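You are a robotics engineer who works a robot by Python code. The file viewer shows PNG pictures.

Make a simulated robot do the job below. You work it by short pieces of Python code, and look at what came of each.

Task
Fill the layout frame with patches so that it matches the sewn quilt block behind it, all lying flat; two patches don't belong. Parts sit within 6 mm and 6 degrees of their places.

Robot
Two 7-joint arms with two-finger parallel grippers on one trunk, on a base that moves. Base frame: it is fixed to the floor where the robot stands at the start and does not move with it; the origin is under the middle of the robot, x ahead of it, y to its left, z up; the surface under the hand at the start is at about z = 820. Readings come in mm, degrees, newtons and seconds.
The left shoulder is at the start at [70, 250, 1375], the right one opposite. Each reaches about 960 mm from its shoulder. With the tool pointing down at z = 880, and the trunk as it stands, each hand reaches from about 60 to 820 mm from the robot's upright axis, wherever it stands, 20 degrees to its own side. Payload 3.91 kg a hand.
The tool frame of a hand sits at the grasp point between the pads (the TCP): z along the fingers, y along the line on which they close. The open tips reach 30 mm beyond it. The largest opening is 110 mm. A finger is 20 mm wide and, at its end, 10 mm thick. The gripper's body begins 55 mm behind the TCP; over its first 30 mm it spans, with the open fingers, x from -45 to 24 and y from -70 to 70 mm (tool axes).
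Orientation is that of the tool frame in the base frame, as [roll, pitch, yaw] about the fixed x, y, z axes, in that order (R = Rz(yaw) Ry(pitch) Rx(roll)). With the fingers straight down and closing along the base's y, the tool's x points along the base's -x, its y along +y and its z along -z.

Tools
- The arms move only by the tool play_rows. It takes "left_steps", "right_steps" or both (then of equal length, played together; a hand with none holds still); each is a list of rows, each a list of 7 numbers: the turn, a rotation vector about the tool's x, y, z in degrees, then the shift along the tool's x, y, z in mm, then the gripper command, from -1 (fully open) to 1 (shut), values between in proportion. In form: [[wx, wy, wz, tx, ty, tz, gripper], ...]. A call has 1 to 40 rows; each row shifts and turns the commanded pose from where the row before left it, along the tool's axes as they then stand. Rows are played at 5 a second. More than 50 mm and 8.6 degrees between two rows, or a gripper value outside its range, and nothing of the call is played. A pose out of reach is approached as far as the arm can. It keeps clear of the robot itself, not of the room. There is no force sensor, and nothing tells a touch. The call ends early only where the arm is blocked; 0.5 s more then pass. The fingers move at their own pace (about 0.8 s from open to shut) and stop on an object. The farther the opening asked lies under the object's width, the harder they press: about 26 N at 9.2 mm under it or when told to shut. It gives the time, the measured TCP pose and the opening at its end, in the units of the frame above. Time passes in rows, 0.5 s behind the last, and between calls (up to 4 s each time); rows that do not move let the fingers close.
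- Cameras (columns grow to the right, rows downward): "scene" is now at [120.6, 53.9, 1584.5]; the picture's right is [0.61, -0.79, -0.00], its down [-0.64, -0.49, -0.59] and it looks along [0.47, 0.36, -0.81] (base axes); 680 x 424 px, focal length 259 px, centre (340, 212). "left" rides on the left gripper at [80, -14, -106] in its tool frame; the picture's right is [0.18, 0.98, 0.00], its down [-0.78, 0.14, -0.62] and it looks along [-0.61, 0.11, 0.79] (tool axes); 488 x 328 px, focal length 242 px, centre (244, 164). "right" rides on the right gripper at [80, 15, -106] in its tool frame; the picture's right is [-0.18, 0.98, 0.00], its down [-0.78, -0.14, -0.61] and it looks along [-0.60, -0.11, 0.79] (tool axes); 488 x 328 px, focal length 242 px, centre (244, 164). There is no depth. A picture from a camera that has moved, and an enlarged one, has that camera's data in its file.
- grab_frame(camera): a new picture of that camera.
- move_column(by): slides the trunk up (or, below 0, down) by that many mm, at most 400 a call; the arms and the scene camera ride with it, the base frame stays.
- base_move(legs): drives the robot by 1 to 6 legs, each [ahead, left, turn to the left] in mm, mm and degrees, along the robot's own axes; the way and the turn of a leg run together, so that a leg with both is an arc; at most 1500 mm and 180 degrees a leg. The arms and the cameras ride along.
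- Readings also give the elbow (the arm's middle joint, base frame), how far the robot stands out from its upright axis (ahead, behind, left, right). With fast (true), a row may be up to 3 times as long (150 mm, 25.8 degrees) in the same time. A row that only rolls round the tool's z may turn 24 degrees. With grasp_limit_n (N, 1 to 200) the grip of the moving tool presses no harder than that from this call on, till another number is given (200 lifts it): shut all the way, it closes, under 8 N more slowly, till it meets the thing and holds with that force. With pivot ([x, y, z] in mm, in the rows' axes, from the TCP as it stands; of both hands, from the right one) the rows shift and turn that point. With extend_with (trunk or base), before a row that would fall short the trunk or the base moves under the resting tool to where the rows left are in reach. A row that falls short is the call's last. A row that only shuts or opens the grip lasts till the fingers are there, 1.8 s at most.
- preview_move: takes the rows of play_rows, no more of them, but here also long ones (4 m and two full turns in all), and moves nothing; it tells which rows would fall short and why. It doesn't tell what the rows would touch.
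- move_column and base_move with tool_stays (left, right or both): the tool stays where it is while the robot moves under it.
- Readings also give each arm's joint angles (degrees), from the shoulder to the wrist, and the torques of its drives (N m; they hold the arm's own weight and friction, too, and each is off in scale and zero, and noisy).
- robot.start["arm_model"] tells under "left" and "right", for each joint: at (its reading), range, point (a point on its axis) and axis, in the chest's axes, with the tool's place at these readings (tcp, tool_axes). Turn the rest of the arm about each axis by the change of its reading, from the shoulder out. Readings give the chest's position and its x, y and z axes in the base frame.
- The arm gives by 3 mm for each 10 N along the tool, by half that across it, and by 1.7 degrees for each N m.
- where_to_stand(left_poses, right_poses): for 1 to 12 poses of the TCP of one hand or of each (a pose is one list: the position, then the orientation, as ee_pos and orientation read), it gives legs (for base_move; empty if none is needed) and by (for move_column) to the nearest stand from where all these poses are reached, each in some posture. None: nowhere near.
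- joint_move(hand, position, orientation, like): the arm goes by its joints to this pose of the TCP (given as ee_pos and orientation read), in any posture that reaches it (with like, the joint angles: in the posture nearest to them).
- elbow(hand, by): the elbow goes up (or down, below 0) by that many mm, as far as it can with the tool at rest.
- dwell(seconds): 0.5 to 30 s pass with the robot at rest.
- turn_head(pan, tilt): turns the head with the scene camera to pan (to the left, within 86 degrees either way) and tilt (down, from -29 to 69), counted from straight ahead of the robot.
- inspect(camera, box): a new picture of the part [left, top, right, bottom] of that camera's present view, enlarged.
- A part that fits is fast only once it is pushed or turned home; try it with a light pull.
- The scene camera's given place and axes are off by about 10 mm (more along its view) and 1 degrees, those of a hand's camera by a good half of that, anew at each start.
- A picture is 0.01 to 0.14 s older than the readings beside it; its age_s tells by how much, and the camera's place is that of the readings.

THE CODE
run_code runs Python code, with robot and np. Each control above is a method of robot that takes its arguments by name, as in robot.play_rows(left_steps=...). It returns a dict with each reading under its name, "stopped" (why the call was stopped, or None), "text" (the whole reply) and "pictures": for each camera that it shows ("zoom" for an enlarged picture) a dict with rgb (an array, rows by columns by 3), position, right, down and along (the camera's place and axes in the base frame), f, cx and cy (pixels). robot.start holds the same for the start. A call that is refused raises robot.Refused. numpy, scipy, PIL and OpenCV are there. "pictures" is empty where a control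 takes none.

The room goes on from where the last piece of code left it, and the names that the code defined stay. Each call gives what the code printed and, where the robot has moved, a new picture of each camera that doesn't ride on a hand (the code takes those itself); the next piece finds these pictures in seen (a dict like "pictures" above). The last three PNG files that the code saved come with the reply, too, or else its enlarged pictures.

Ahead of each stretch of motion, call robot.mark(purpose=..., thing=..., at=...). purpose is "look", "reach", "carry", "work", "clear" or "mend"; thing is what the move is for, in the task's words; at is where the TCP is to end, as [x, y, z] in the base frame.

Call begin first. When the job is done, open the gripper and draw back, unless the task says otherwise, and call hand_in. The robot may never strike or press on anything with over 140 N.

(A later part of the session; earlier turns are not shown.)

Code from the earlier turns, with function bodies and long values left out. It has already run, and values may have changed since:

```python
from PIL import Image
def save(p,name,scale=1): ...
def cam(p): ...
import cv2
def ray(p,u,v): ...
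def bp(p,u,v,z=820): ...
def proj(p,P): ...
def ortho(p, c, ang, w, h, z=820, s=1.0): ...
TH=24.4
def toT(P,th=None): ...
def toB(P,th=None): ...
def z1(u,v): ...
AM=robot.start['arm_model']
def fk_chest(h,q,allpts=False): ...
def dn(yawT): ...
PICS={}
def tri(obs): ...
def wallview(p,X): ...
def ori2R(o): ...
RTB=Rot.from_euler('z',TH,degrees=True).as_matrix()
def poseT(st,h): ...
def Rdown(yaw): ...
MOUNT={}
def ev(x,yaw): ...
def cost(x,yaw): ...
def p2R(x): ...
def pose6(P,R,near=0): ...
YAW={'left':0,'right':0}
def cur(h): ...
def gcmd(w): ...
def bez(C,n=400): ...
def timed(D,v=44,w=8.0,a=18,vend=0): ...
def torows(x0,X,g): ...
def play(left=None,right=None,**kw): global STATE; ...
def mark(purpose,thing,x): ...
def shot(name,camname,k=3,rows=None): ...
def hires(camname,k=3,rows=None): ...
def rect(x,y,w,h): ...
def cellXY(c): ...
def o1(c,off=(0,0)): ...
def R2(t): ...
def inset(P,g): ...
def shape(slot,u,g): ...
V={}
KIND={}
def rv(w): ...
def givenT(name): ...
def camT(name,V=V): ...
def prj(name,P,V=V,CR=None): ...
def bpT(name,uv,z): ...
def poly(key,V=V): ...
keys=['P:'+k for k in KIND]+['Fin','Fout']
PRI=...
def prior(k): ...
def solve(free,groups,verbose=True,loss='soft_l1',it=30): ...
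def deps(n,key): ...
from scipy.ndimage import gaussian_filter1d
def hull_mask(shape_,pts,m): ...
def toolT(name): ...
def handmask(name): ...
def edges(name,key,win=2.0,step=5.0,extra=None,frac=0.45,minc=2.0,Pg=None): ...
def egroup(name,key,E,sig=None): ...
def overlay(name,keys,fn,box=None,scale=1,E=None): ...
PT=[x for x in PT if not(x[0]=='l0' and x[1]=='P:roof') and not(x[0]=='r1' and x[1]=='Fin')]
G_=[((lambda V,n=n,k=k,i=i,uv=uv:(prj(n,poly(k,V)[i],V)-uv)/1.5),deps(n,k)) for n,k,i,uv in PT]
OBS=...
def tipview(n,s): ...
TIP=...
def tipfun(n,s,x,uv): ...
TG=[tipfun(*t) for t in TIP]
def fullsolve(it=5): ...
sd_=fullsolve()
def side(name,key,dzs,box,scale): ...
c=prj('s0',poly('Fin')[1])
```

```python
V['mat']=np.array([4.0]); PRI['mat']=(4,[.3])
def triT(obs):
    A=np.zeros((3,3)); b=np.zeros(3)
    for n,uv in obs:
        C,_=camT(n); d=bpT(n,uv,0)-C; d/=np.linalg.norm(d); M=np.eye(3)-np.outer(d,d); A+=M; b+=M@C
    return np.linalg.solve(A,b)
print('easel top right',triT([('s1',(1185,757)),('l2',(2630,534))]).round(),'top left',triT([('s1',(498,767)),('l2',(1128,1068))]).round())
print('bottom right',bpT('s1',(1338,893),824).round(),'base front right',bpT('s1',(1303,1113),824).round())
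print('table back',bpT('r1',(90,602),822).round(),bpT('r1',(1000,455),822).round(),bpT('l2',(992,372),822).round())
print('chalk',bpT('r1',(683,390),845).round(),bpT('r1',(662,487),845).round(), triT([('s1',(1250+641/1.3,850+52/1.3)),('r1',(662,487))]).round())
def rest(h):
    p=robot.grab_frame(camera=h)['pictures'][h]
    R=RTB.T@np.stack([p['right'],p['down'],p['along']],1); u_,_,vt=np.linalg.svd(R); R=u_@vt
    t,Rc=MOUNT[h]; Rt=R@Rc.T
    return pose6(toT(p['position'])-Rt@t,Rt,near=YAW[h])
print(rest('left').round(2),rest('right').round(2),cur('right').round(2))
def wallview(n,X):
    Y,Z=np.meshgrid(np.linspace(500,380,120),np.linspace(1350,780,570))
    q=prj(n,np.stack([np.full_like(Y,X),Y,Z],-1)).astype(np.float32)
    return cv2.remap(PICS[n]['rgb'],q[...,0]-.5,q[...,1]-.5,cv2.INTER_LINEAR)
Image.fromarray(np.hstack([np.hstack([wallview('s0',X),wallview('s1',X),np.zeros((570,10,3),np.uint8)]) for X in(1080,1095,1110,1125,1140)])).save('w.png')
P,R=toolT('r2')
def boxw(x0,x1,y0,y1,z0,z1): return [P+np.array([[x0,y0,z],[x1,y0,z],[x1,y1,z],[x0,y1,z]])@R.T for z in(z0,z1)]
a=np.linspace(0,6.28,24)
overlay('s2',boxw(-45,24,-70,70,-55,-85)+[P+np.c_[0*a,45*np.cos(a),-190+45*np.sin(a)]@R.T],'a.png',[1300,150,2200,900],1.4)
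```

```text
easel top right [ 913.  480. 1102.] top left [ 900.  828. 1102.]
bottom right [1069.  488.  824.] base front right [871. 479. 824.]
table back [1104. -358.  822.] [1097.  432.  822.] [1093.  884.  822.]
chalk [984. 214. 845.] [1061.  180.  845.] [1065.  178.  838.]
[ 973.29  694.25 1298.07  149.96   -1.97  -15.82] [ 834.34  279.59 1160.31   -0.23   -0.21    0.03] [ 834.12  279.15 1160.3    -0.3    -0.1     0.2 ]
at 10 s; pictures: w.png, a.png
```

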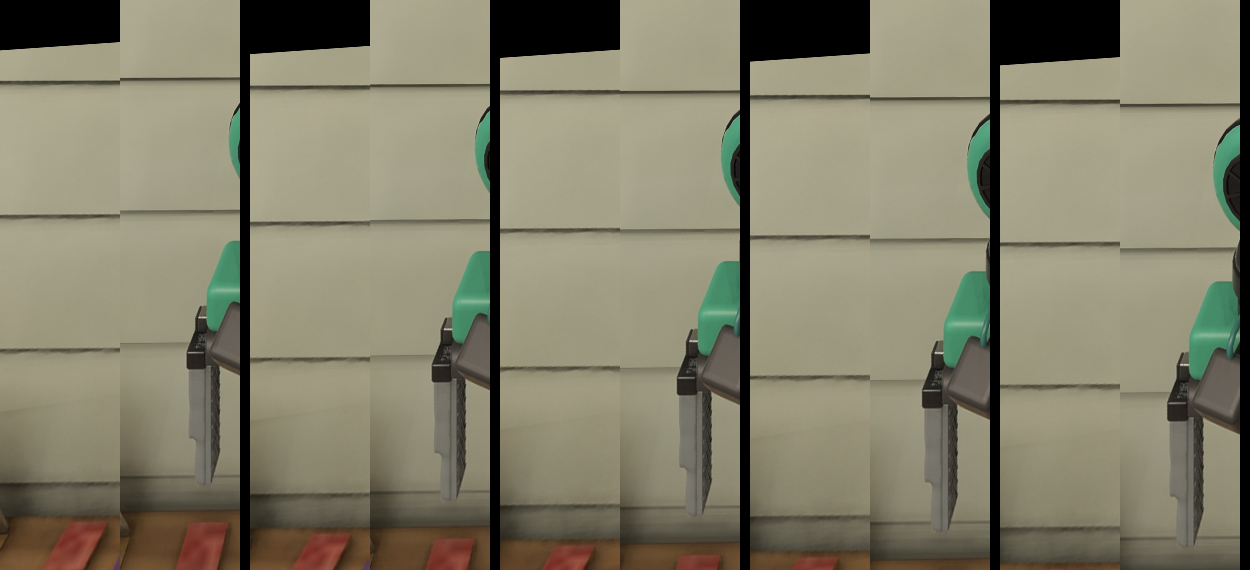

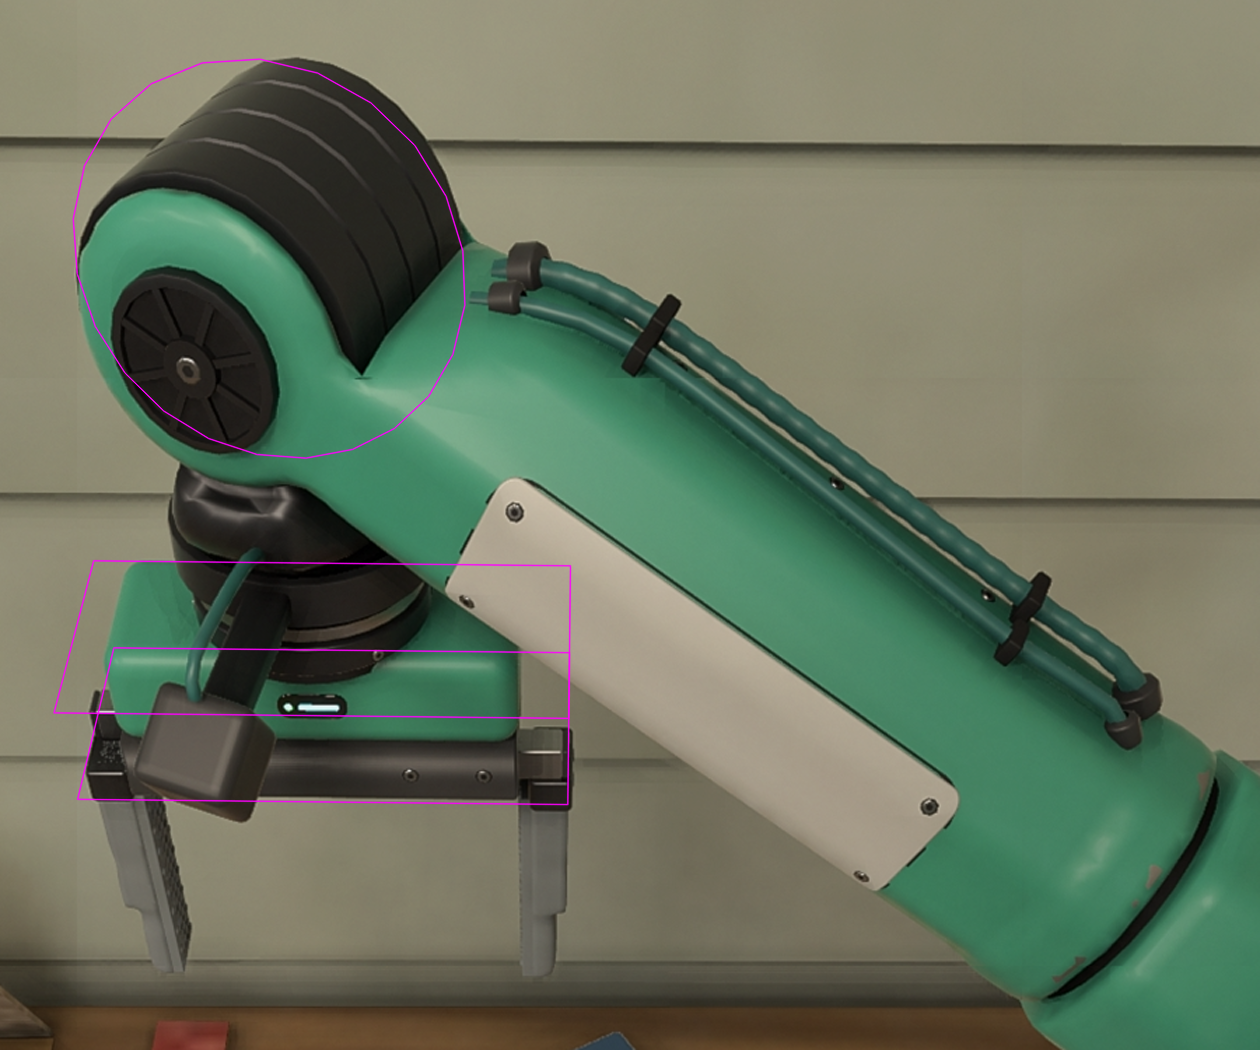

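```python
g=robot.grab_frame(camera='left'); print(g['text'],{k:v for k,v in g['pictures']['left'].items() if k!='rgb'})
STATE=robot.dwell(seconds=0.5); print(STATE['text'])
for h in('left','right'): print(cur(h).round(2),rest(h).round(2))
for n in('l0','l1','l2','r0','r1','r2'): print(n,pose6(*toolT(n)).round(2),pose6(*poseT(PICS[n]['state'],PICS[n]['cam'])).round(2))
```

```text
taken {'position': array([ 650. , 1031.3, 1421.8]), 'right': array([ 0.0885, -0.9942, -0.0603]), 'down': array([-0.9195, -0.1049,  0.379 ]), 'along': array([-0.3831,  0.0219, -0.9234]), 'f': 241.6, 'cx': 244.0, 'cy': 164.0, 'age_s': 0.12}
time_s: 10.0
left_ee_pos: [600.9, 1037.4, 1298.0]
left_orientation: [-173.5, -14.8, -6.4]
left_grip_width: 109.8
left_joint angles: [70.7, 47.3, -36.0, 73.8, 60.9, -106.0, 161.5]
left_joint torques: [22.58, 6.17, 8.87, 2.83, 0.18, 0.32, 0.48]
left_elbow: [240.0, 931.8, 1294.0]
right_ee_pos: [644.4, 598.8, 1160.2]
right_orientation: [-179.9, -0.2, -155.9]
right_grip_width: 110.1
right_joint angles: [63.1, 1.6, -57.7, 86.2, 57.5, -115.8, 69.1]
right_joint torques: [25.44, -4.87, 14.32, 4.34, 0.39, -0.36, 0.21]
right_elbow: [644.8, 256.5, 1201.4]
trunk travel left (down, up): [-810.0, 130.0]
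robot x, y, heading: [148.8, 302.3, 24.2]
stands out: [776.0, 290.0, 621.0, 319.0]
chest position: [152.8, 307.6, 1372.1]
chest axes: [[0.9125, 0.409, -0.0044], [-0.409, 0.9125, -0.0018], [0.0033, 0.0035, 1.0]]
head pan, tilt: [0.0, 54.9]
[ 975.78  696.51 1298.    150.05   -1.9   -16.02] [ 973.33  694.39 1297.98  149.96   -1.98  -15.79]
[ 834.21  279.11 1160.2    -0.3    -0.1     0.2 ] [ 834.48  279.63 1160.32   -0.23   -0.22    0.03]
l0 [ 612.08  326.07 1070.48  -24.41    0.18   -0.03] [ 612.34  325.95 1070.2   -24.4     0.13    0.05]
l1 [ 685.66  762.08 1069.37   -0.28   -0.05    0.01] [ 684.12  764.25 1071.     -0.3     0.      0.1 ]
l2 [ 973.29  694.25 1298.07  149.96   -1.97  -15.82] [ 975.7   696.33 1298.2   150.05   -1.9   -16.02]
r0 [ 552.02 -176.17 1160.27  -24.42   -0.01   -0.06] [ 551.71 -176.15 1160.4   -24.4    -0.04   -0.09]
r1 [ 834.35  279.58 1160.32   -0.23   -0.22    0.03] [ 834.08  279.06 1160.3    -0.3    -0.1     0.2 ]
r2 [ 834.34  279.59 1160.31   -0.23   -0.21    0.03] [ 834.12  279.15 1160.3    -0.3    -0.1     0.2 ]
at 10 s; pictures: scene
```

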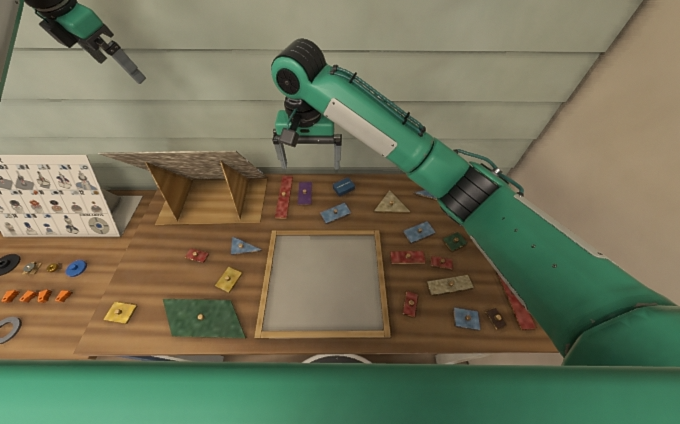

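```python
import copy
Vkeep=copy.deepcopy(V); gk={n:PICS[n]['gT'] for n in PICS}
def totalcost():
    c=sum((4*np.log1p((f(V)/2)**2)).sum() for f,_ in [egroup(n,k,E) for (n,k),E in OBS.items()]+TG)
    p=sum((((V[k]-prior(k)[0])/prior(k)[1])**2).sum() for k in V if k in PRI or k.startswith('S:'))
    return round(c,1),round(p,1)
print('camera-based',totalcost())
for n in PICS:
    h=PICS[n]['cam']
    if h!='scene':
        P,R=poseT(PICS[n]['state'],h); PICS[n]['gT']=(P+R@MOUNT[h][0],R@MOUNT[h][1])
solve([k for k in V if k not in('knob',)],[egroup(n,k,E) for (n,k),E in OBS.items()]+TG,it=10)
print('reading-based',totalcost())
for n in PICS: print(n,V['S:'+n].round(2))
for k in('M:scene','M:left','M:right','base0','ug','z','F'): print(k,V[k].round(2))
for k in V: V[k]=Vkeep[k].copy()
for n in PICS: PICS[n]['gT']=gk[n]
# forward kinematics from the joint readings
for n in('l0','l1','l2','r0','r1','r2'):
    st=PICS[n]['state']; h=PICS[n]['cam']; P,R=fk_chest(h,st[h+'_joint angles']); A=np.array(st['chest axes']).T
    print(n,pose6(toT(np.array(st['chest position'])+A@P),RTB.T@A@R).round(2),toT(st['chest position']).round(1))
```

```text
camera-based (np.float64(403.0), np.float64(23.7))
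n 3927 median|r| 0.15 iters 3
reading-based (np.float64(400.9), np.float64(24.8))
s0 [ 0.03 -0.02  0.01 -0.   -0.01 -0.03]
l0 [-0.08  0.17  0.08 -0.02 -0.01  0.02]
r0 [ 0.   -0.19 -0.17 -0.01  0.14 -0.03]
s1 [-0.08 -0.01  0.03  0.    0.01  0.03]
l1 [ 0.12 -0.19 -0.09 -0.01  0.04  0.03]
r1 [-0.04  0.06  0.05  0.03 -0.06  0.03]
l2 [-0.01 -0.01  0.09 -0.01  0.03 -0.09]
s2 [ 0.05  0.03 -0.04  0.    0.    0.  ]
r2 [ 0.    0.16  0.03  0.03 -0.05  0.03]
M:scene [ 5.28  2.93 16.55 -0.24 -0.02 -0.69]
M:left [-5.03  6.36  1.89 -0.28 -0.06  0.5 ]
M:right [-0.97  2.92 -5.65  0.28 -0.32  0.45]
base0 [-0.73 -0.52  0.04]
ug [31.99  0.3 ]
z [825.58 829.29]
F [677.83 253.58   0.75]
l0 [ 608.04  326.52 1073.75  -24.45    0.09   -0.19] [   5.5    1.2 1374.3]
l1 [ 681.77  762.31 1072.82   -0.26    0.15   -0.1 ] [ 264.7  218.8 1373.6]
l2 [ 971.03  691.97 1302.35  149.86   -1.85  -16.23] [ 266.2  217.  1372.1]
r0 [ 546.32 -176.14 1161.71  -24.47    0.     -0.07] [   5.5    1.2 1374.3]
r1 [ 830.64  277.82 1161.01   -0.33   -0.06   -0.03] [ 264.7  218.8 1373.6]
r2 [ 830.28  276.79 1161.47   -0.31   -0.04   -0.03] [ 266.2  217.  1372.1]
at 10 s; pictures: none, as the robot has not moved
```

```python
def setgT(n):
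    p=PICS[n]; h=p['cam']
    if h!='scene':
        p.pop('gT',None); p['gC']=givenT(n)
        P,R=poseT(p['state'],h); p['gT']=(P+R@MOUNT[h][0],R@MOUNT[h][1])
for n in PICS: setgT(n)
SPRI=np.array([.8,.8,.8,.1,.1,.1])
def prior(k):
    if k in PRI: return np.broadcast_to(PRI[k][0],V[k].shape),np.array(PRI[k][1],float)
    if k.startswith('S:'): return np.zeros(6),SPRI
    return V[k].copy(),np.array([20,20,20.])
PRI['M:left']=PRI['M:right']=(0,[6,6,6,.6,.6,.6])
sd_=fullsolve(8)
print('side wall at floor',bpT('s0',(4*437,4*340),0).round(),bpT('s0',(4*437,4*380),0).round())
# room corner line as seen from both places
for n,pts in(('s0',[(602,2),(553,73)]),('s1',[(642,2),(520,162)])):
    for q in pts:
        uv=np.array(q)*PICS[n]['k']; C,_=camT(n); d=bpT(n,uv,0)-C; print(n,(C+d*(1108-C[0])/d[0]).round())
ZG=lambda: V['z'][0]+30+2.5
print(robot.preview_move(right_steps=torows(cur('right'),timed(bez([cur('right'),[700,-100,1100,-20,0,0],[638,-288,960,-35,0,0],[638,-288,ZG()+25,-35,0,0]])),0))['text'])
```

```text
n 3927 median|r| 0.14 iters 3
M:scene [ 5.08  2.8  16.51 -0.24 -0.01 -0.69] [0.86 0.74 1.21 0.06 0.07 0.08]
M:left [-4.95  6.33  1.9  -0.29 -0.08  0.49] [0.23 0.27 0.94 0.08 0.07 0.07]
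M:right [-1.02  2.97 -5.83  0.29 -0.31  0.46] [0.23 0.25 0.98 0.06 0.07 0.06]
base0 [-0.51 -0.31  0.03] [0.63 0.69 0.05]
ug [31.98  0.3 ] [0.04 0.02]
z [825.85 829.55] [1.07 1.07]
F [677.86 253.77   0.74] [0.6  0.51 0.06]
Fd [289.21 321.52  15.67] [0.37 0.4  0.05]
pad [9.69 0.34] [0.1  0.32]
mat [4.] [0.3]
side wall at floor [ 534. -471.    0.] [ 344. -475.   -0.]
s0 [1108. -462. 1355.]
s0 [1108. -457. 1175.]
s1 [1108. -445. 1369.]
s1 [1108. -458.  887.]
every row is in reach
at 10 s; pictures: scene
```

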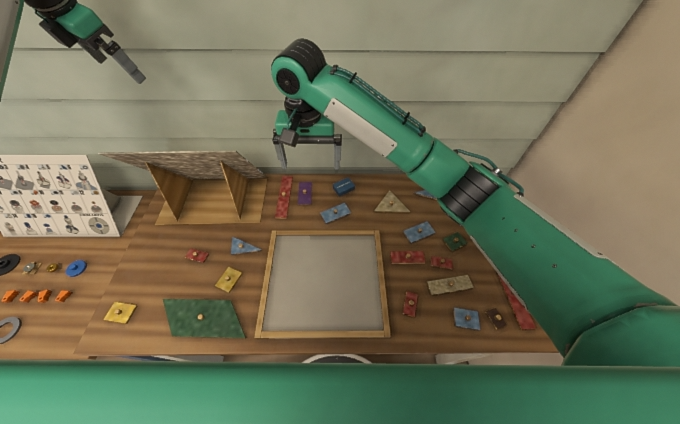

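```python
def hold(rows,n,g=None): return rows+[[0.,0,0,0,0,0,rows[-1][6] if g is None else g]]*n
def both(l,r,**kw):
    n=max(len(l),len(r)); return play(left=hold(l,n-len(l)),right=hold(r,n-len(r)),**kw)
def up(x,h): y=np.array(x,float).copy(); y[2]+=h; return y
def at(x,z): y=np.array(x,float).copy(); y[2]=z; return y
def gramp(n,g0,g1,a=0.0,b=0.6):
    t=np.clip((np.arange(1,n+1)/n-a)/(b-a),0,1); return g0+(g1-g0)*t
def info(h):
    s=STATE; print(h,'pose',cur(h).round(2),'cam',(rest(h)-cur(h)).round(2),'w',s[h+'_grip_width'],'q',s[h+'_joint angles'],'elbow',toT(s[h+'_elbow']).round(),'out',s['stands out'],'t',s['time_s'])
GO=gcmd(34)
xr=np.array([*V['P:stripB'][:2],ZG()+22,-35,0,0]); x0=cur('right')
Xr=timed(bez([x0,(x0+at(xr,1000))/2,at(xr,980),at(xr,960),xr]),a=15)
xl=np.array([*V['P:yelB'][:2],ZG()+60,30,0,0]); x0l=cur('left')
m1=x0l+(xl-x0l)*0.35; m1[:3]=[760,740,1300]
Xl=timed(bez([x0l,m1,at(xl,1100),xl]),a=15)
rl=torows(x0l,Xl,gramp(len(Xl),-1,GO)); rr=torows(x0,Xr,gramp(len(Xr),-1,GO))
print(len(rl),len(rr)); print(Xl[::3].round())
n=max(len(rl),len(rr))
pv=robot.preview_move(left_steps=hold(rl,n-len(rl)),right_steps=hold(rr,n-len(rr)))['text']; print(pv)
assert 'every row is in reach' in pv
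mark('reach','long red patch',xr)
both(rl,rr); YAW.update(left=30,right=-35)
print(xl.round(2),xr.round(2)); info('left'); info('right')
def hshot(name,h,k=3):
    shot(name,h,k); setgT(name); V['S:'+name]=np.zeros(6); return name
hshot('r3','right'); hshot('l3','left')
overlay('r3',keys+['K:'+k for k in KIND],'a.png',[0,0,1464,660]); overlay('l3',keys+['K:'+k for k in KIND],'b.png',[0,0,1464,660])
```

```text
21 20
[[ 967.  698. 1298.  148.   -2.  -16.]
 [ 886.  716. 1287.  130.   -2.  -13.]
 [ 801.  738. 1255.  108.   -1.  -10.]
 [ 727.  758. 1206.   85.   -1.   -7.]
 [ 660.  778. 1138.   62.   -1.   -4.]
 [ 601.  797. 1039.   40.   -0.   -1.]
 [ 577.  806.  941.   30.   -0.   -0.]]
every row is in reach
STOPPED stopped in row 16 (right hand): the arm was blocked; the commanded pose is now the measured one
[576.13 806.16 918.35  30.     0.     0.  ] [ 638.23 -289.82  880.35  -35.      0.      0.  ]
left pose [ 631.33  782.48 1105.     52.77   -0.4    -2.84] cam [ 0.63  0.13 -1.22 -0.09  0.14 -0.06] w 34.3 q [28.3, 106.3, -52.9, 116.9, 92.4, -59.7, 68.5] elbow [ 297.  851. 1463.] out [467.0, 290.0, 709.0, 714.0] t 13.6
right pose [ 667.75 -207.92  989.2   -30.1     0.06    0.31] cam [ 0.45  0.08 -0.92  0.01 -0.04 -0.03] w 34.1 q [45.4, 79.3, -73.6, 119.0, 69.2, -70.2, 71.9] elbow [ 396. -424. 1309.] out [467.0, 290.0, 709.0, 714.0] t 13.6
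at 14 s; pictures: scene, a.png, b.png
```

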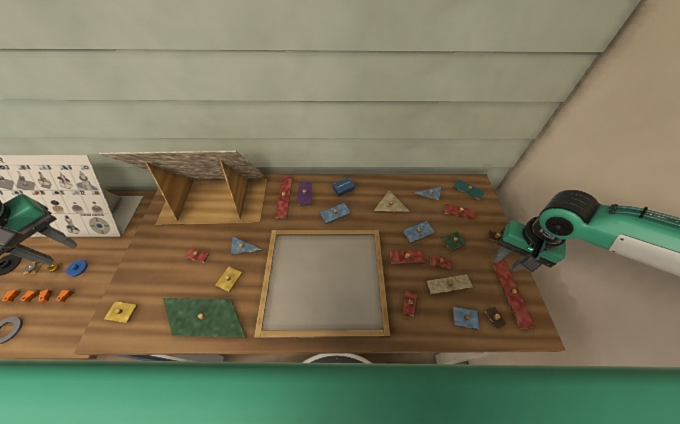

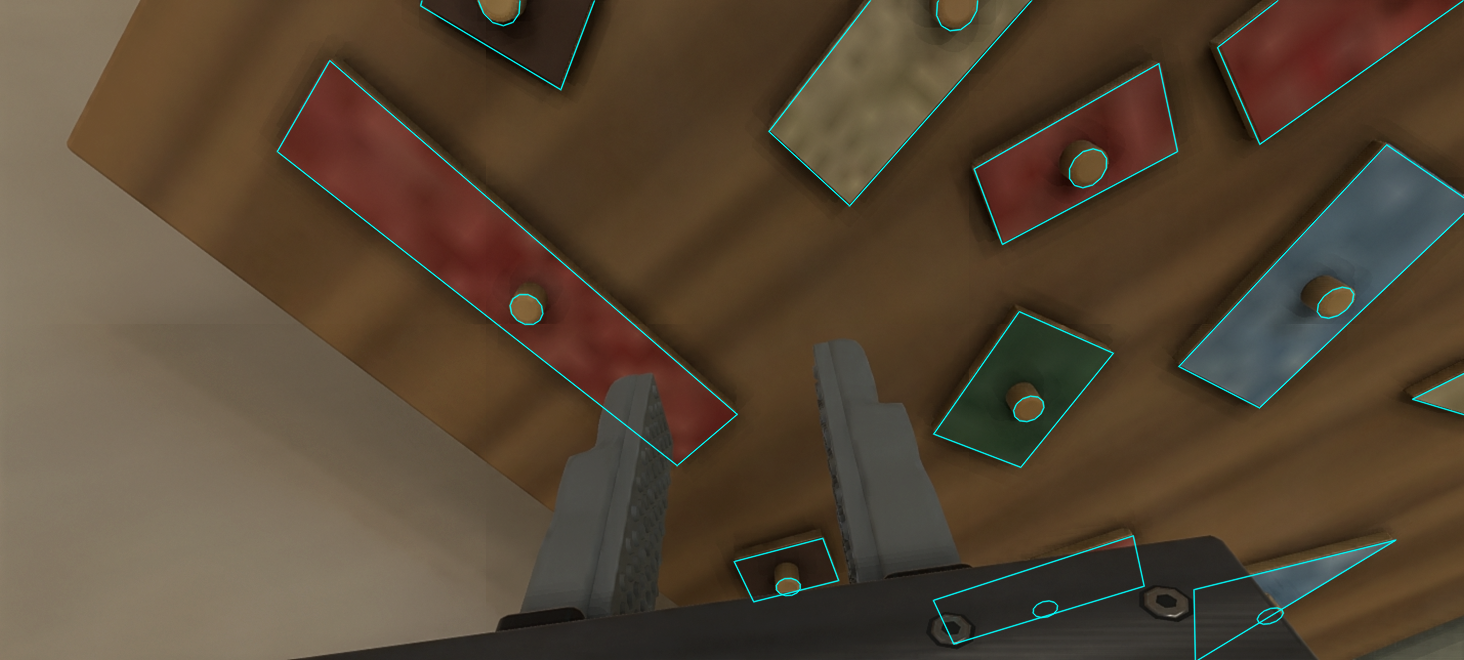

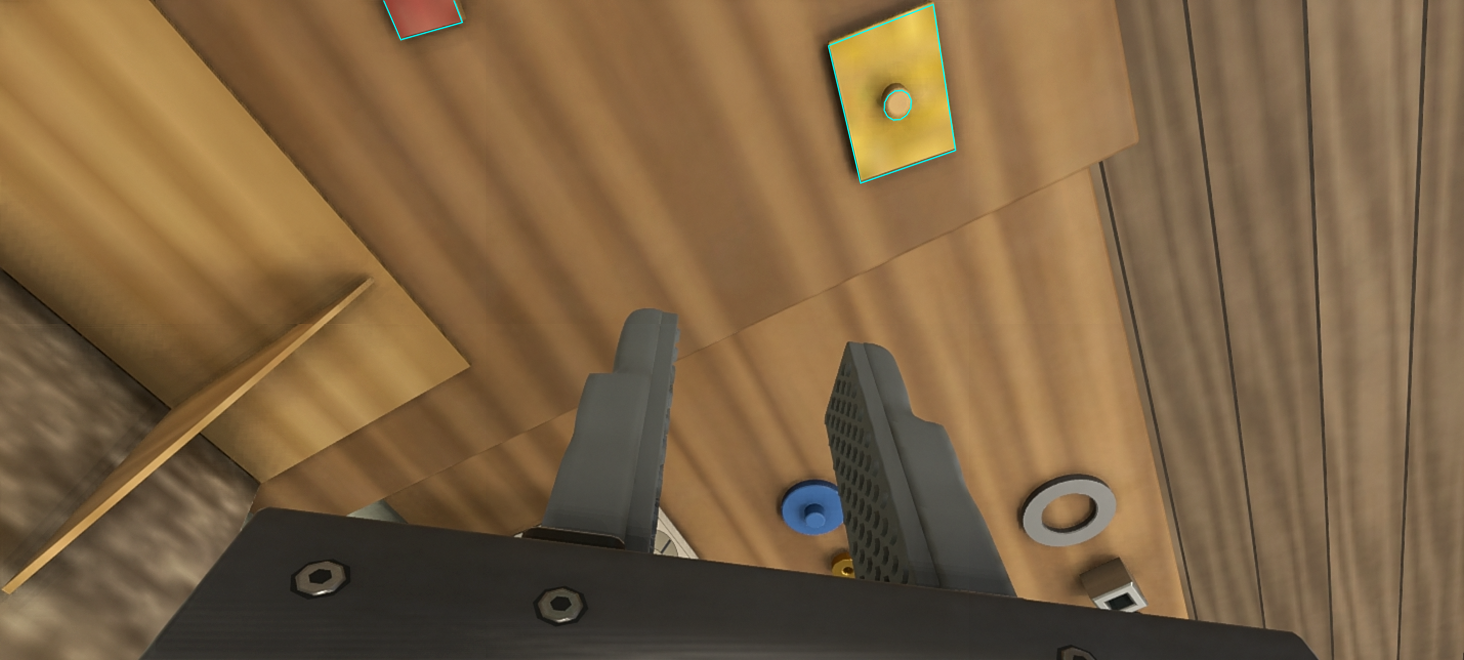

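```python
print(STATE['text'])
YAW.update(left=53,right=-30)
mark('mend','room for the right elbow beside the wall',[747,-59,989])
STATE=robot.base_move(legs=[[5.8,54.7,12.2]]); print(STATE['stopped'],toT([*STATE['robot x, y, heading'][:2],0]).round(),STATE['robot x, y, heading'][2]-TH)
info('left'); info('right')
def shoulder(h): return toT(np.array(STATE['chest position'])+np.array(STATE['chest axes']).T@np.array(AM[h]['point'][1]))
print(shoulder('left').round(),shoulder('right').round(),STATE['right_joint torques'])
hshot('r4','right'); hshot('l4','left')
overlay('r4',keys+['K:'+k for k in KIND],'a.png',[0,0,1464,660])
```

```text
time_s: 13.6
left_ee_pos: [251.7, 973.4, 1105.0]
left_orientation: [-177.5, 1.4, -102.8]
left_grip_width: 34.3
left_joint angles: [28.3, 106.3, -52.9, 116.9, 92.4, -59.7, 68.5]
left_joint torques: [5.55, 19.41, 10.39, -1.91, 0.27, 0.06, 0.52]
left_elbow: [-80.9, 898.1, 1463.1]
right_ee_pos: [694.0, 86.5, 989.2]
right_orientation: [-179.9, -0.3, 174.3]
right_grip_width: 34.1
right_joint angles: [45.4, 79.3, -73.6, 119.0, 69.2, -70.2, 71.9]
right_joint torques: [11.2, 14.63, 15.12, 2.65, 0.2, -0.37, 0.24]
right_elbow: [536.1, -222.8, 1308.8]
left joints allow a turn about the tool's z of: [240.0, -100.0]
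right joints allow a turn about the tool's z of: [100.0, -240.0]
trunk travel left (down, up): [-808.0, 132.0]
robot x, y, heading: [148.7, 302.3, 24.2]
stands out: [467.0, 290.0, 709.0, 714.0]
chest position: [151.0, 304.9, 1373.1]
chest axes: [[0.9126, 0.4089, -0.0018], [-0.4089, 0.9126, -0.0005], [0.0015, 0.0012, 1.0]]
head pan, tilt: [0.0, 54.9]
stopped in row 16 (right hand): the arm was blocked; the commanded pose is now the measured one
None [263. 271.   0.] 12.0
left pose [ 503.12  904.33 1103.8    65.07    0.04   -3.  ] cam [ 1.7   0.36  0.6  -0.06  0.1   0.03] w 34.3 q [28.3, 106.3, -52.9, 116.9, 92.5, -59.7, 68.6] elbow [ 159.  902. 1462.] out [467.0, 290.0, 710.0, 713.0] t 15.2
right pose [749.   -55.91 989.6  -17.8   -0.22   0.28] cam [ 1.26  1.43 -0.73 -0.09  0.06 -0.17] w 34.1 q [45.4, 79.3, -73.6, 119.0, 69.2, -70.3, 72.0] elbow [ 530. -327. 1312.] out [467.0, 290.0, 710.0, 713.0] t 15.2
[ 276.  527. 1374.] [ 380.   38. 1374.] [10.79, 15.88, 15.07, 1.95, 0.31, -0.4, 0.26]
at 15 s; pictures: scene, a.png
```

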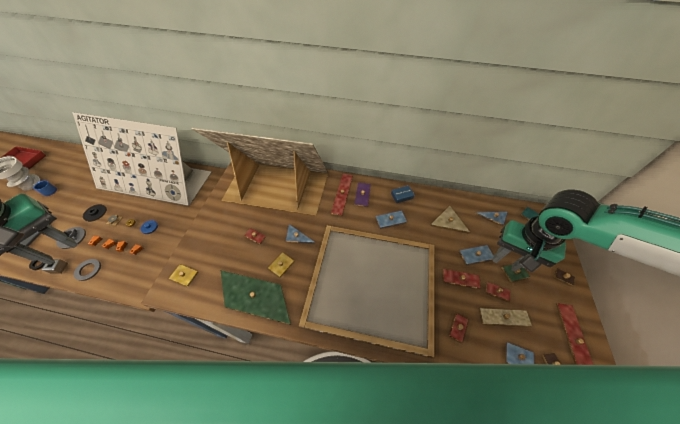

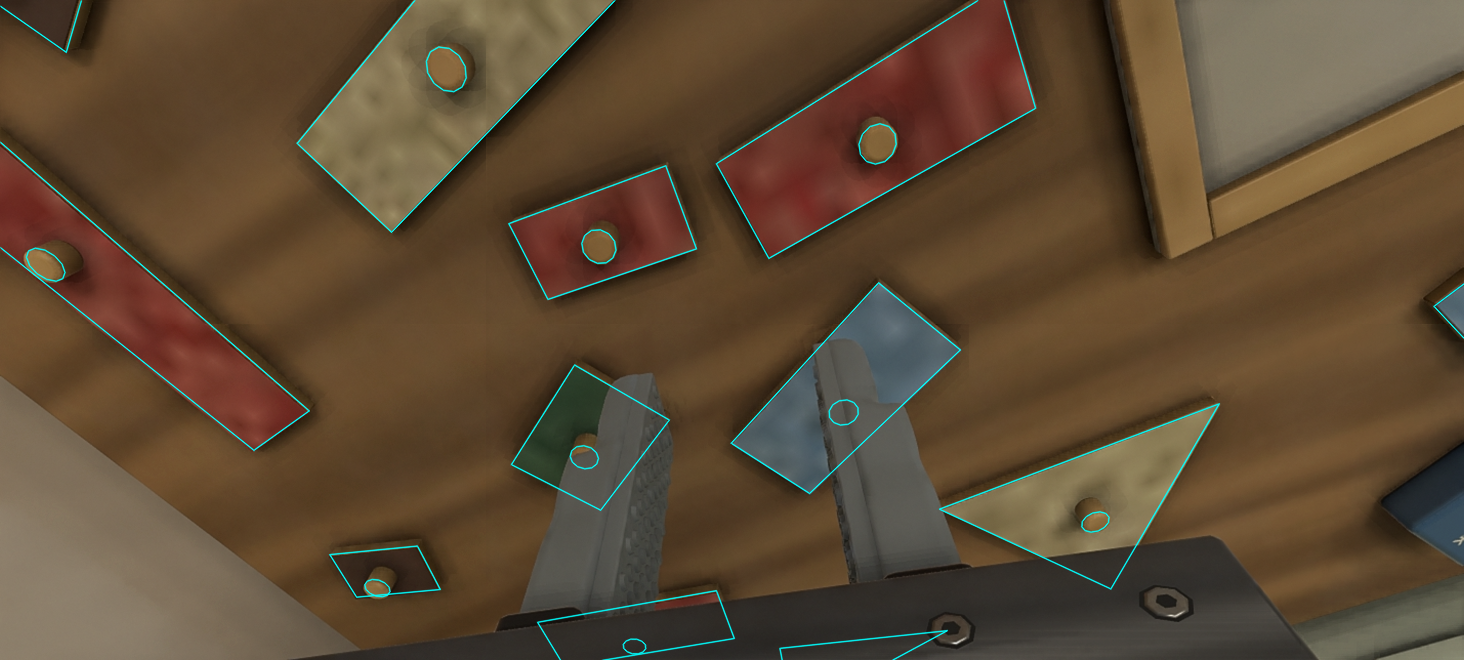

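```python
def addobs(n,ks,win=1.5,**kw):
    for k in ks:
        E=edges(n,k,win,**kw)
        if len(E)>=4: OBS[n,k]=E
        else: OBS.pop((n,k),None)
def edges_near(name,key,*a,**kw): return edges(name,key,*a,**kw)
for n in('r3','l3','r4','l4'): addobs(n,keys,1.8)
sd_=fullsolve()
for n in PICS:
    if 'gC' in PICS[n]: print(n,V['S:'+n].round(2),(PICS[n]['gC'][0]-PICS[n]['gT'][0]).round(2))
xr=np.array([*V['P:stripB'][:2],ZG()+22,-35,0,0]); x0=cur('right')
Xr=timed(bez([x0,at((x0+xr)/2,990),at(xr,960),xr]),a=14)
xl=np.array([*V['P:yelB'][:2],ZG()+60,30,0,0]); x0l=cur('left')
Xl=timed(bez([x0l,at(xl,1020),xl]),a=14)
rl=torows(x0l,Xl,GO); rr=torows(x0,Xr,GO); n=max(len(rl),len(rr))
pv=robot.preview_move(left_steps=hold(rl,n-len(rl)),right_steps=hold(rr,n-len(rr)))['text']; print(pv)
assert 'every row is in reach' in pv
mark('reach','long red patch',xr)
both(rl,rr); YAW.update(left=30,right=-35)
print(xl.round(2),xr.round(2)); info('left'); info('right')
hshot('r5','right'); hshot('l5','left')
overlay('r5',keys+['K:'+k for k in KIND],'a.png',[0,0,1464,660]); overlay('l5',keys+['K:'+k for k in KIND],'b.png',[0,0,1464,660])
```

```text
n 4366 median|r| 0.15 iters 3
M:scene [ 4.7   2.9  16.72 -0.24  0.01 -0.68] [0.74 0.68 0.99 0.06 0.07 0.07]
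M:left [-4.88  6.29  2.05 -0.3  -0.1   0.51] [0.22 0.25 0.87 0.07 0.06 0.06]
M:right [-1.    2.92 -5.61  0.29 -0.31  0.47] [0.19 0.22 0.91 0.05 0.05 0.05]
base0 [-0.5  -0.18  0.03] [0.54 0.62 0.05]
ug [31.97  0.3 ] [0.03 0.02]
z [826.05 829.74] [0.98 0.98]
F [677.82 253.88   0.73] [0.48 0.37 0.05]
Fd [289.08 321.33  15.66] [0.28 0.3  0.05]
pad [9.68 0.28] [0.1 0.3]
mat [4.] [0.3]
l0 [-0.35  0.2   0.33 -0.01 -0.01  0.03] [-0.4   0.05  0.19]
r0 [-0.11 -0.17  0.01  0.01  0.15 -0.02] [ 0.39 -0.07 -0.06]
l1 [ 0.26 -0.53 -0.18 -0.    0.05  0.05] [ 1.39 -2.09 -1.74]
r1 [-0.25  0.42  0.13  0.01 -0.07  0.03] [-0.07  0.64 -0.25]
l2 [-0.07 -0.36  0.35 -0.02  0.03 -0.09] [-2.01 -2.06 -0.27]
r2 [-0.16  0.56  0.1  -0.   -0.07  0.03] [-0.11  0.54 -0.25]
r3 [ 0.51  0.3  -0.16 -0.08  0.    0.02] [ 0.38  0.14 -0.99]
l3 [ 0.11  0.37  0.07  0.03 -0.02 -0.07] [ 0.41 -0.07 -1.44]
r4 [ 0.03 -0.76 -0.62  0.14  0.01 -0.03] [ 1.01  1.42 -0.9 ]
l4 [0. 0. 0. 0. 0. 0.] [1.66 0.21 0.48]
every row is in reach
[576.21 805.83 918.55  30.     0.     0.  ] [ 638.21 -289.51  880.55  -35.      0.      0.  ]
left pose [578.61 806.4  921.5   29.9    0.04   0.14] cam [-0.39 -0.   -1.08 -0.   -0.02 -0.13] w 34.3 q [21.8, 74.2, -52.9, 108.2, 64.8, -67.3, 51.3] elbow [ 257.  916. 1262.] out [478.0, 290.0, 708.0, 708.0] t 18.4
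right pose [ 637.41 -290.79  878.9   -34.8     0.37    0.35] cam [ 0.44  0.11  0.22  0.08 -0.1  -0.15] w 34.1 q [29.1, 95.3, -88.4, 101.8, 80.1, -31.3, 58.7] elbow [ 458. -351. 1386.] out [478.0, 290.0, 708.0, 708.0] t 18.4
at 18 s; pictures: scene, a.png, b.png
```

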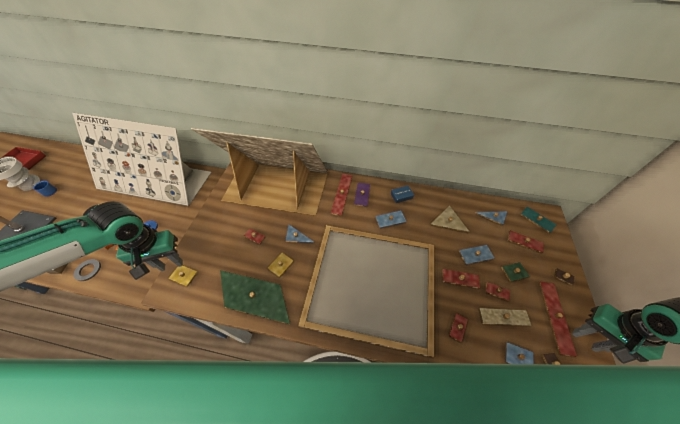

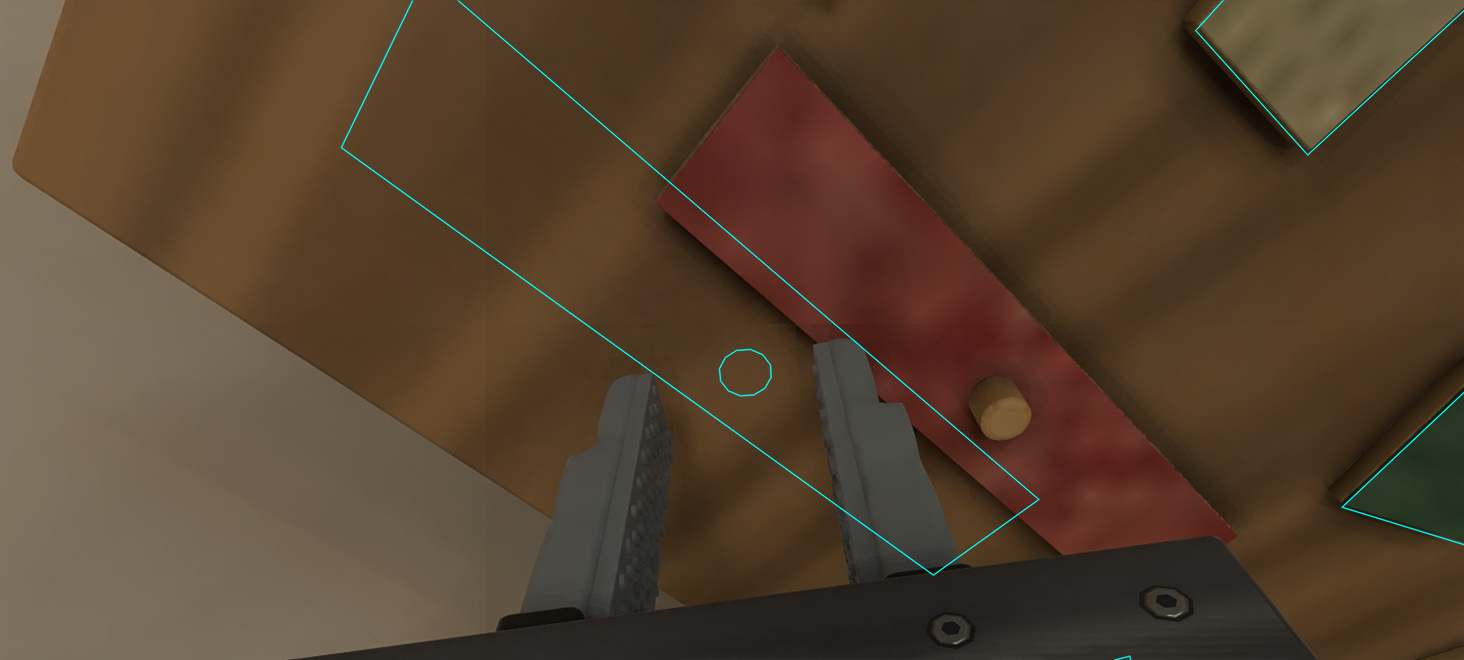

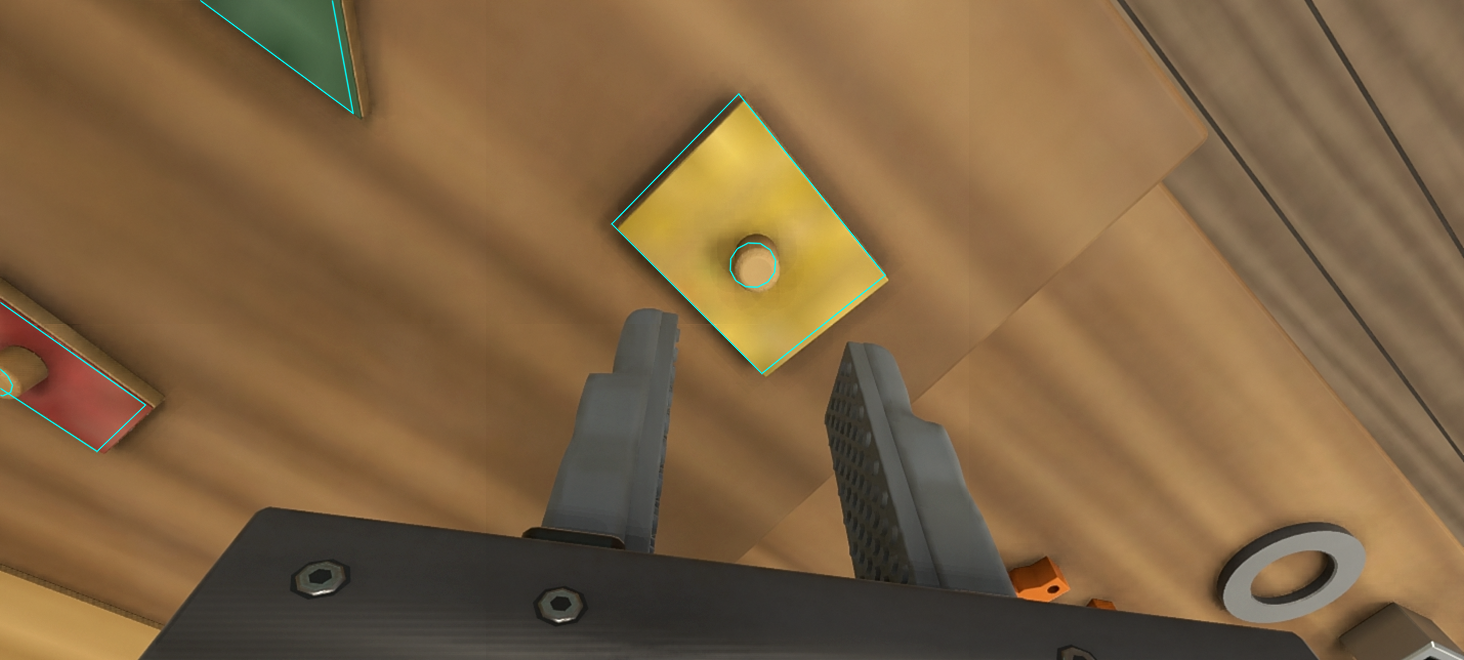

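```python
def retire(k):
    """the patch has moved: keep its old observations under another name"""
    i=0
    while 'P:%s_%d'%(k,i) in V: i+=1
    nk='%s_%d'%(k,i); V['P:'+nk]=V['P:'+k].copy(); KIND[nk]=KIND[k]
    for (n,kk) in list(OBS):
        if kk=='P:'+k: OBS[n,'P:'+nk]=OBS.pop((n,kk))
retire('stripB')
kn=bpT('r5',(1003,420),V['z'][0]+11.7); e1=bpT('r5',(779,47),V['z'][0]); e2=bpT('r5',(1237,537),V['z'][0])
V['P:stripB']=np.array([kn[0],kn[1],np.degrees(np.arctan2(e2[1]-e1[1],e2[0]-e1[0]))-90]); print(V['P:stripB'],V['P:stripB_0'])
shot('s3','scene',5); V['S:s3']=np.zeros(6)
PICS['s3']['occ']=[[(0,358),(680,362),(680,424),(0,424)],[(570,310),(680,290),(680,365),(570,365)],[(0,230),(120,195),(185,240),(165,285),(0,300)]]
for w in(2.5,1.2):
    for n in('r5','l5','s3'): addobs(n,keys,w)
    sd_=fullsolve(4) if w<2 else solve(['S:r5','S:l5','S:s3','P:stripB'],[egroup(n,k,E) for (n,k),E in OBS.items() if n in('r5','l5','s3')])
for n in('r5','l5','s3'): print(n,V['S:'+n].round(2))
print(V['P:stripB'])
overlay('s3',keys,'a.png',[800,830,3100,1860],0.8); overlay('r5',keys+['K:stripB'],'b.png',[0,0,1464,660])
```

```text
[ 693.04890354 -253.9988622   -87.11720771] [ 638.21220231 -289.51006249  -86.00005954]
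n 993 median|r| 0.13 iters 3
n 5363 median|r| 0.14 iters 1
M:scene [ 4.13  3.1  16.3  -0.23  0.03 -0.66] [0.62 0.59 0.87 0.05 0.06 0.06]
M:left [-4.86  6.4   1.81 -0.27 -0.12  0.51] [0.2  0.24 0.84 0.07 0.06 0.05]
M:right [-0.97  2.91 -5.86  0.27 -0.33  0.49] [0.18 0.21 0.88 0.05 0.05 0.05]
base0 [-0.55  0.03  0.03] [0.51 0.59 0.05]
ug [31.97  0.3 ] [0.03 0.02]
z [826.12 829.81] [0.93 0.93]
F [677.72 254.19   0.71] [0.44 0.32 0.04]
Fd [289.15 321.41  15.65] [0.24 0.25 0.04]
pad [9.69 0.36] [0.1  0.29]
mat [4.] [0.3]
r5 [ 0.19 -0.77  0.12 -0.01 -0.03  0.06]
l5 [ 0.1  -1.1   0.38 -0.12  0.04  0.01]
s3 [-0.39  0.08  0.16  0.01  0.01 -0.  ]
[ 693.63473884 -253.87347657  -86.88867329]
at 18 s; pictures: a.png, b.png
```

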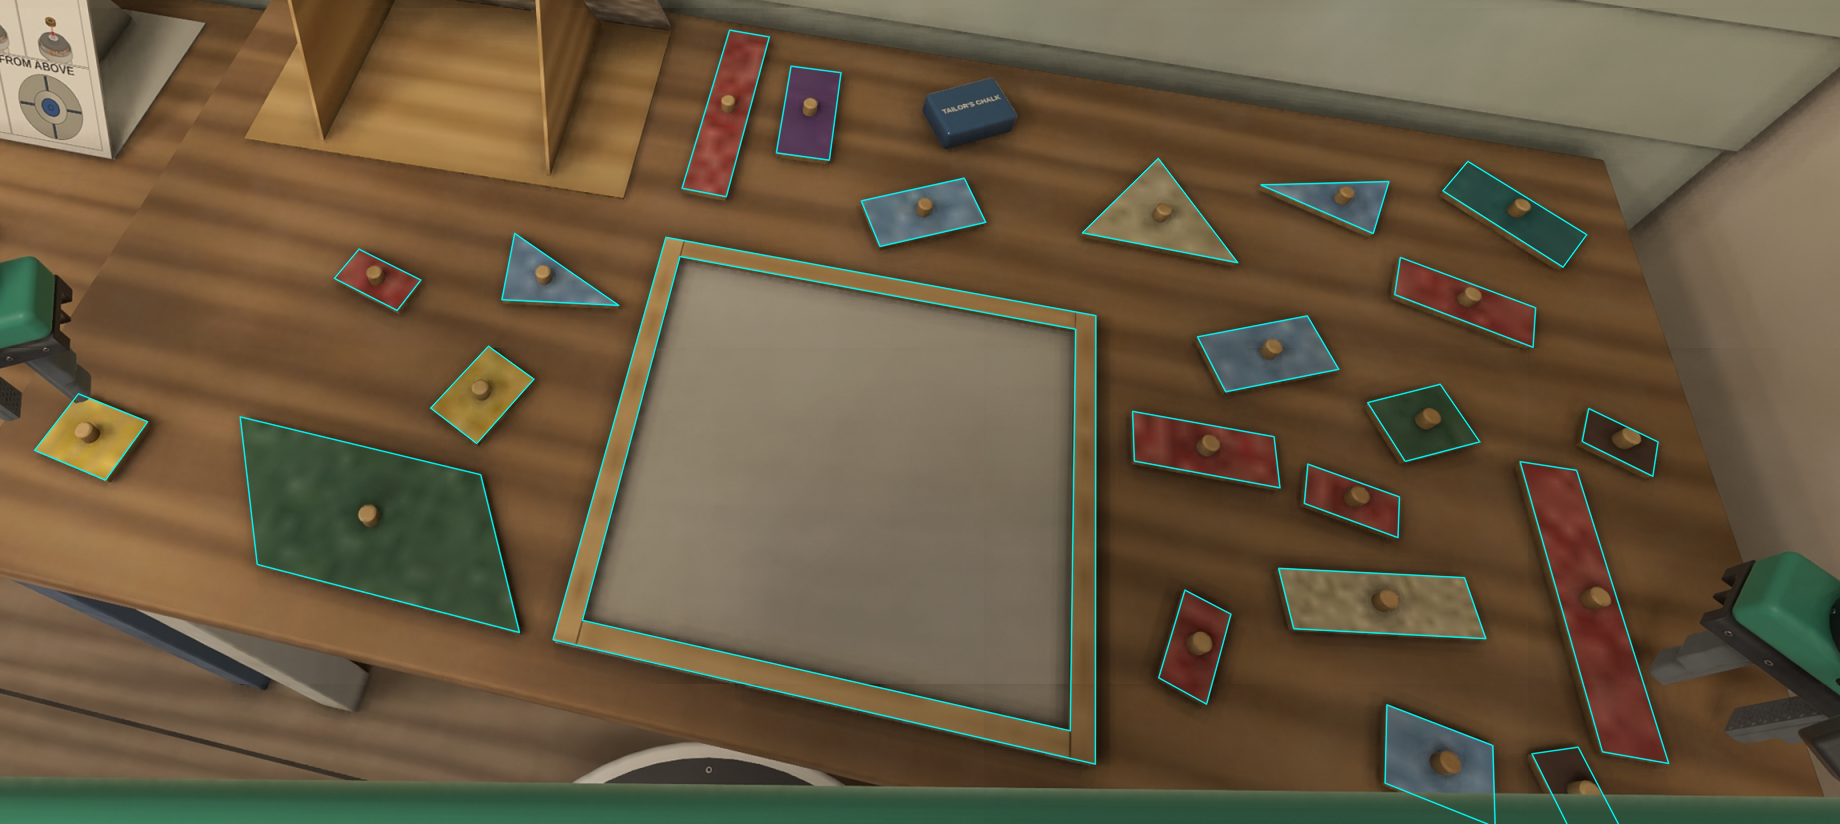

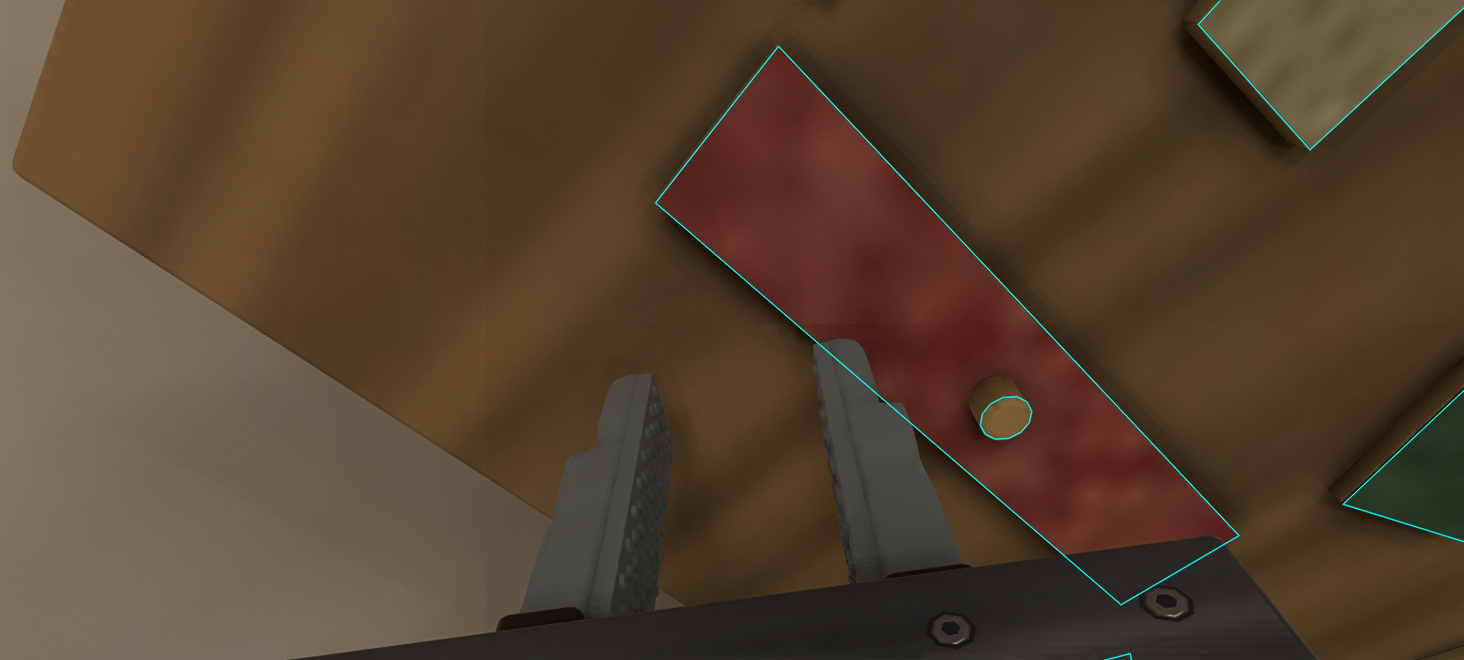

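```python
LOG=[]
def go(h,X,g,x0=None,extra=(),other=None):
    x0=cur(h) if x0 is None else x0
    rows=torows(x0,X,g)+[[0.,0,0,0,0,0,float(e)] for e in extra]
    if other is None: r=play(**{h:rows})
    else: r=both(**({'l':rows,'r':other} if h=='left' else {'r':rows,'l':other}))
    YAW[h]=X[-1][3]; e=cur(h)-X[-1]; LOG.append((h,x0,X[-1].copy(),cur(h),rest(h)))
    print(h,len(rows),'rows, off by',e.round(2),'w',r[h+'_grip_width'],'elbow',toT(r[h+'_elbow']).round(),'q7',r[h+'_joint angles'][6],'t',r['time_s'])
    assert not r['stopped']
    return r
x0=cur('right'); xg=np.array([*V['P:stripB'][:2],ZG(),-35,0,0]); xg[:3]-=V['S:r5'][:3]
X=timed(bez([x0,at(xg,x0[2]+6),at(xg,x0[2]+6),at(xg,x0[2]),xg]),a=10); print(X.round(1))
mark('reach','long red patch',xg)
go('right',X,GO,extra=[GO,1]); info('right')
hshot('r6','right',4)
overlay('r6',keys+['K:stripB'],'b.png',[0,0,1952,900],0.8)
c=prj('r6',[*V['P:stripB'][:2],832]); overlay('r6',['K:stripB'],'a.png',[c[0]-200,c[1]-150,c[0]+200,c[1]+150],3)
```

```text
[[ 641.7 -287.9  879.4  -34.8    0.3    0.3]
 [ 652.7 -280.5  880.5  -34.9    0.3    0.3]
 [ 670.5 -268.6  882.2  -34.9    0.2    0.1]
 [ 687.6 -257.1  882.3  -35.     0.     0. ]
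 [ 693.4 -253.2  871.   -35.     0.     0. ]
 [ 693.4 -253.1  861.9  -35.     0.     0. ]
 [ 693.4 -253.1  858.5  -35.     0.     0. ]]
right 9 rows, off by [-0.15  1.53  2.1  -0.3   0.02 -0.14] w 11.0 elbow [ 484. -346. 1344.] q7 64.9 t 20.6
right pose [ 693.3  -251.57  860.6   -35.3     0.02   -0.14] cam [-0.11 -0.15 -0.46 -0.13 -0.11 -0.01] w 11.0 q [31.1, 87.8, -83.9, 98.6, 75.7, -38.4, 64.9] elbow [ 484. -346. 1344.] out [478.0, 290.0, 708.0, 710.0] t 20.6
at 21 s; pictures: scene, b.png, a.png
```

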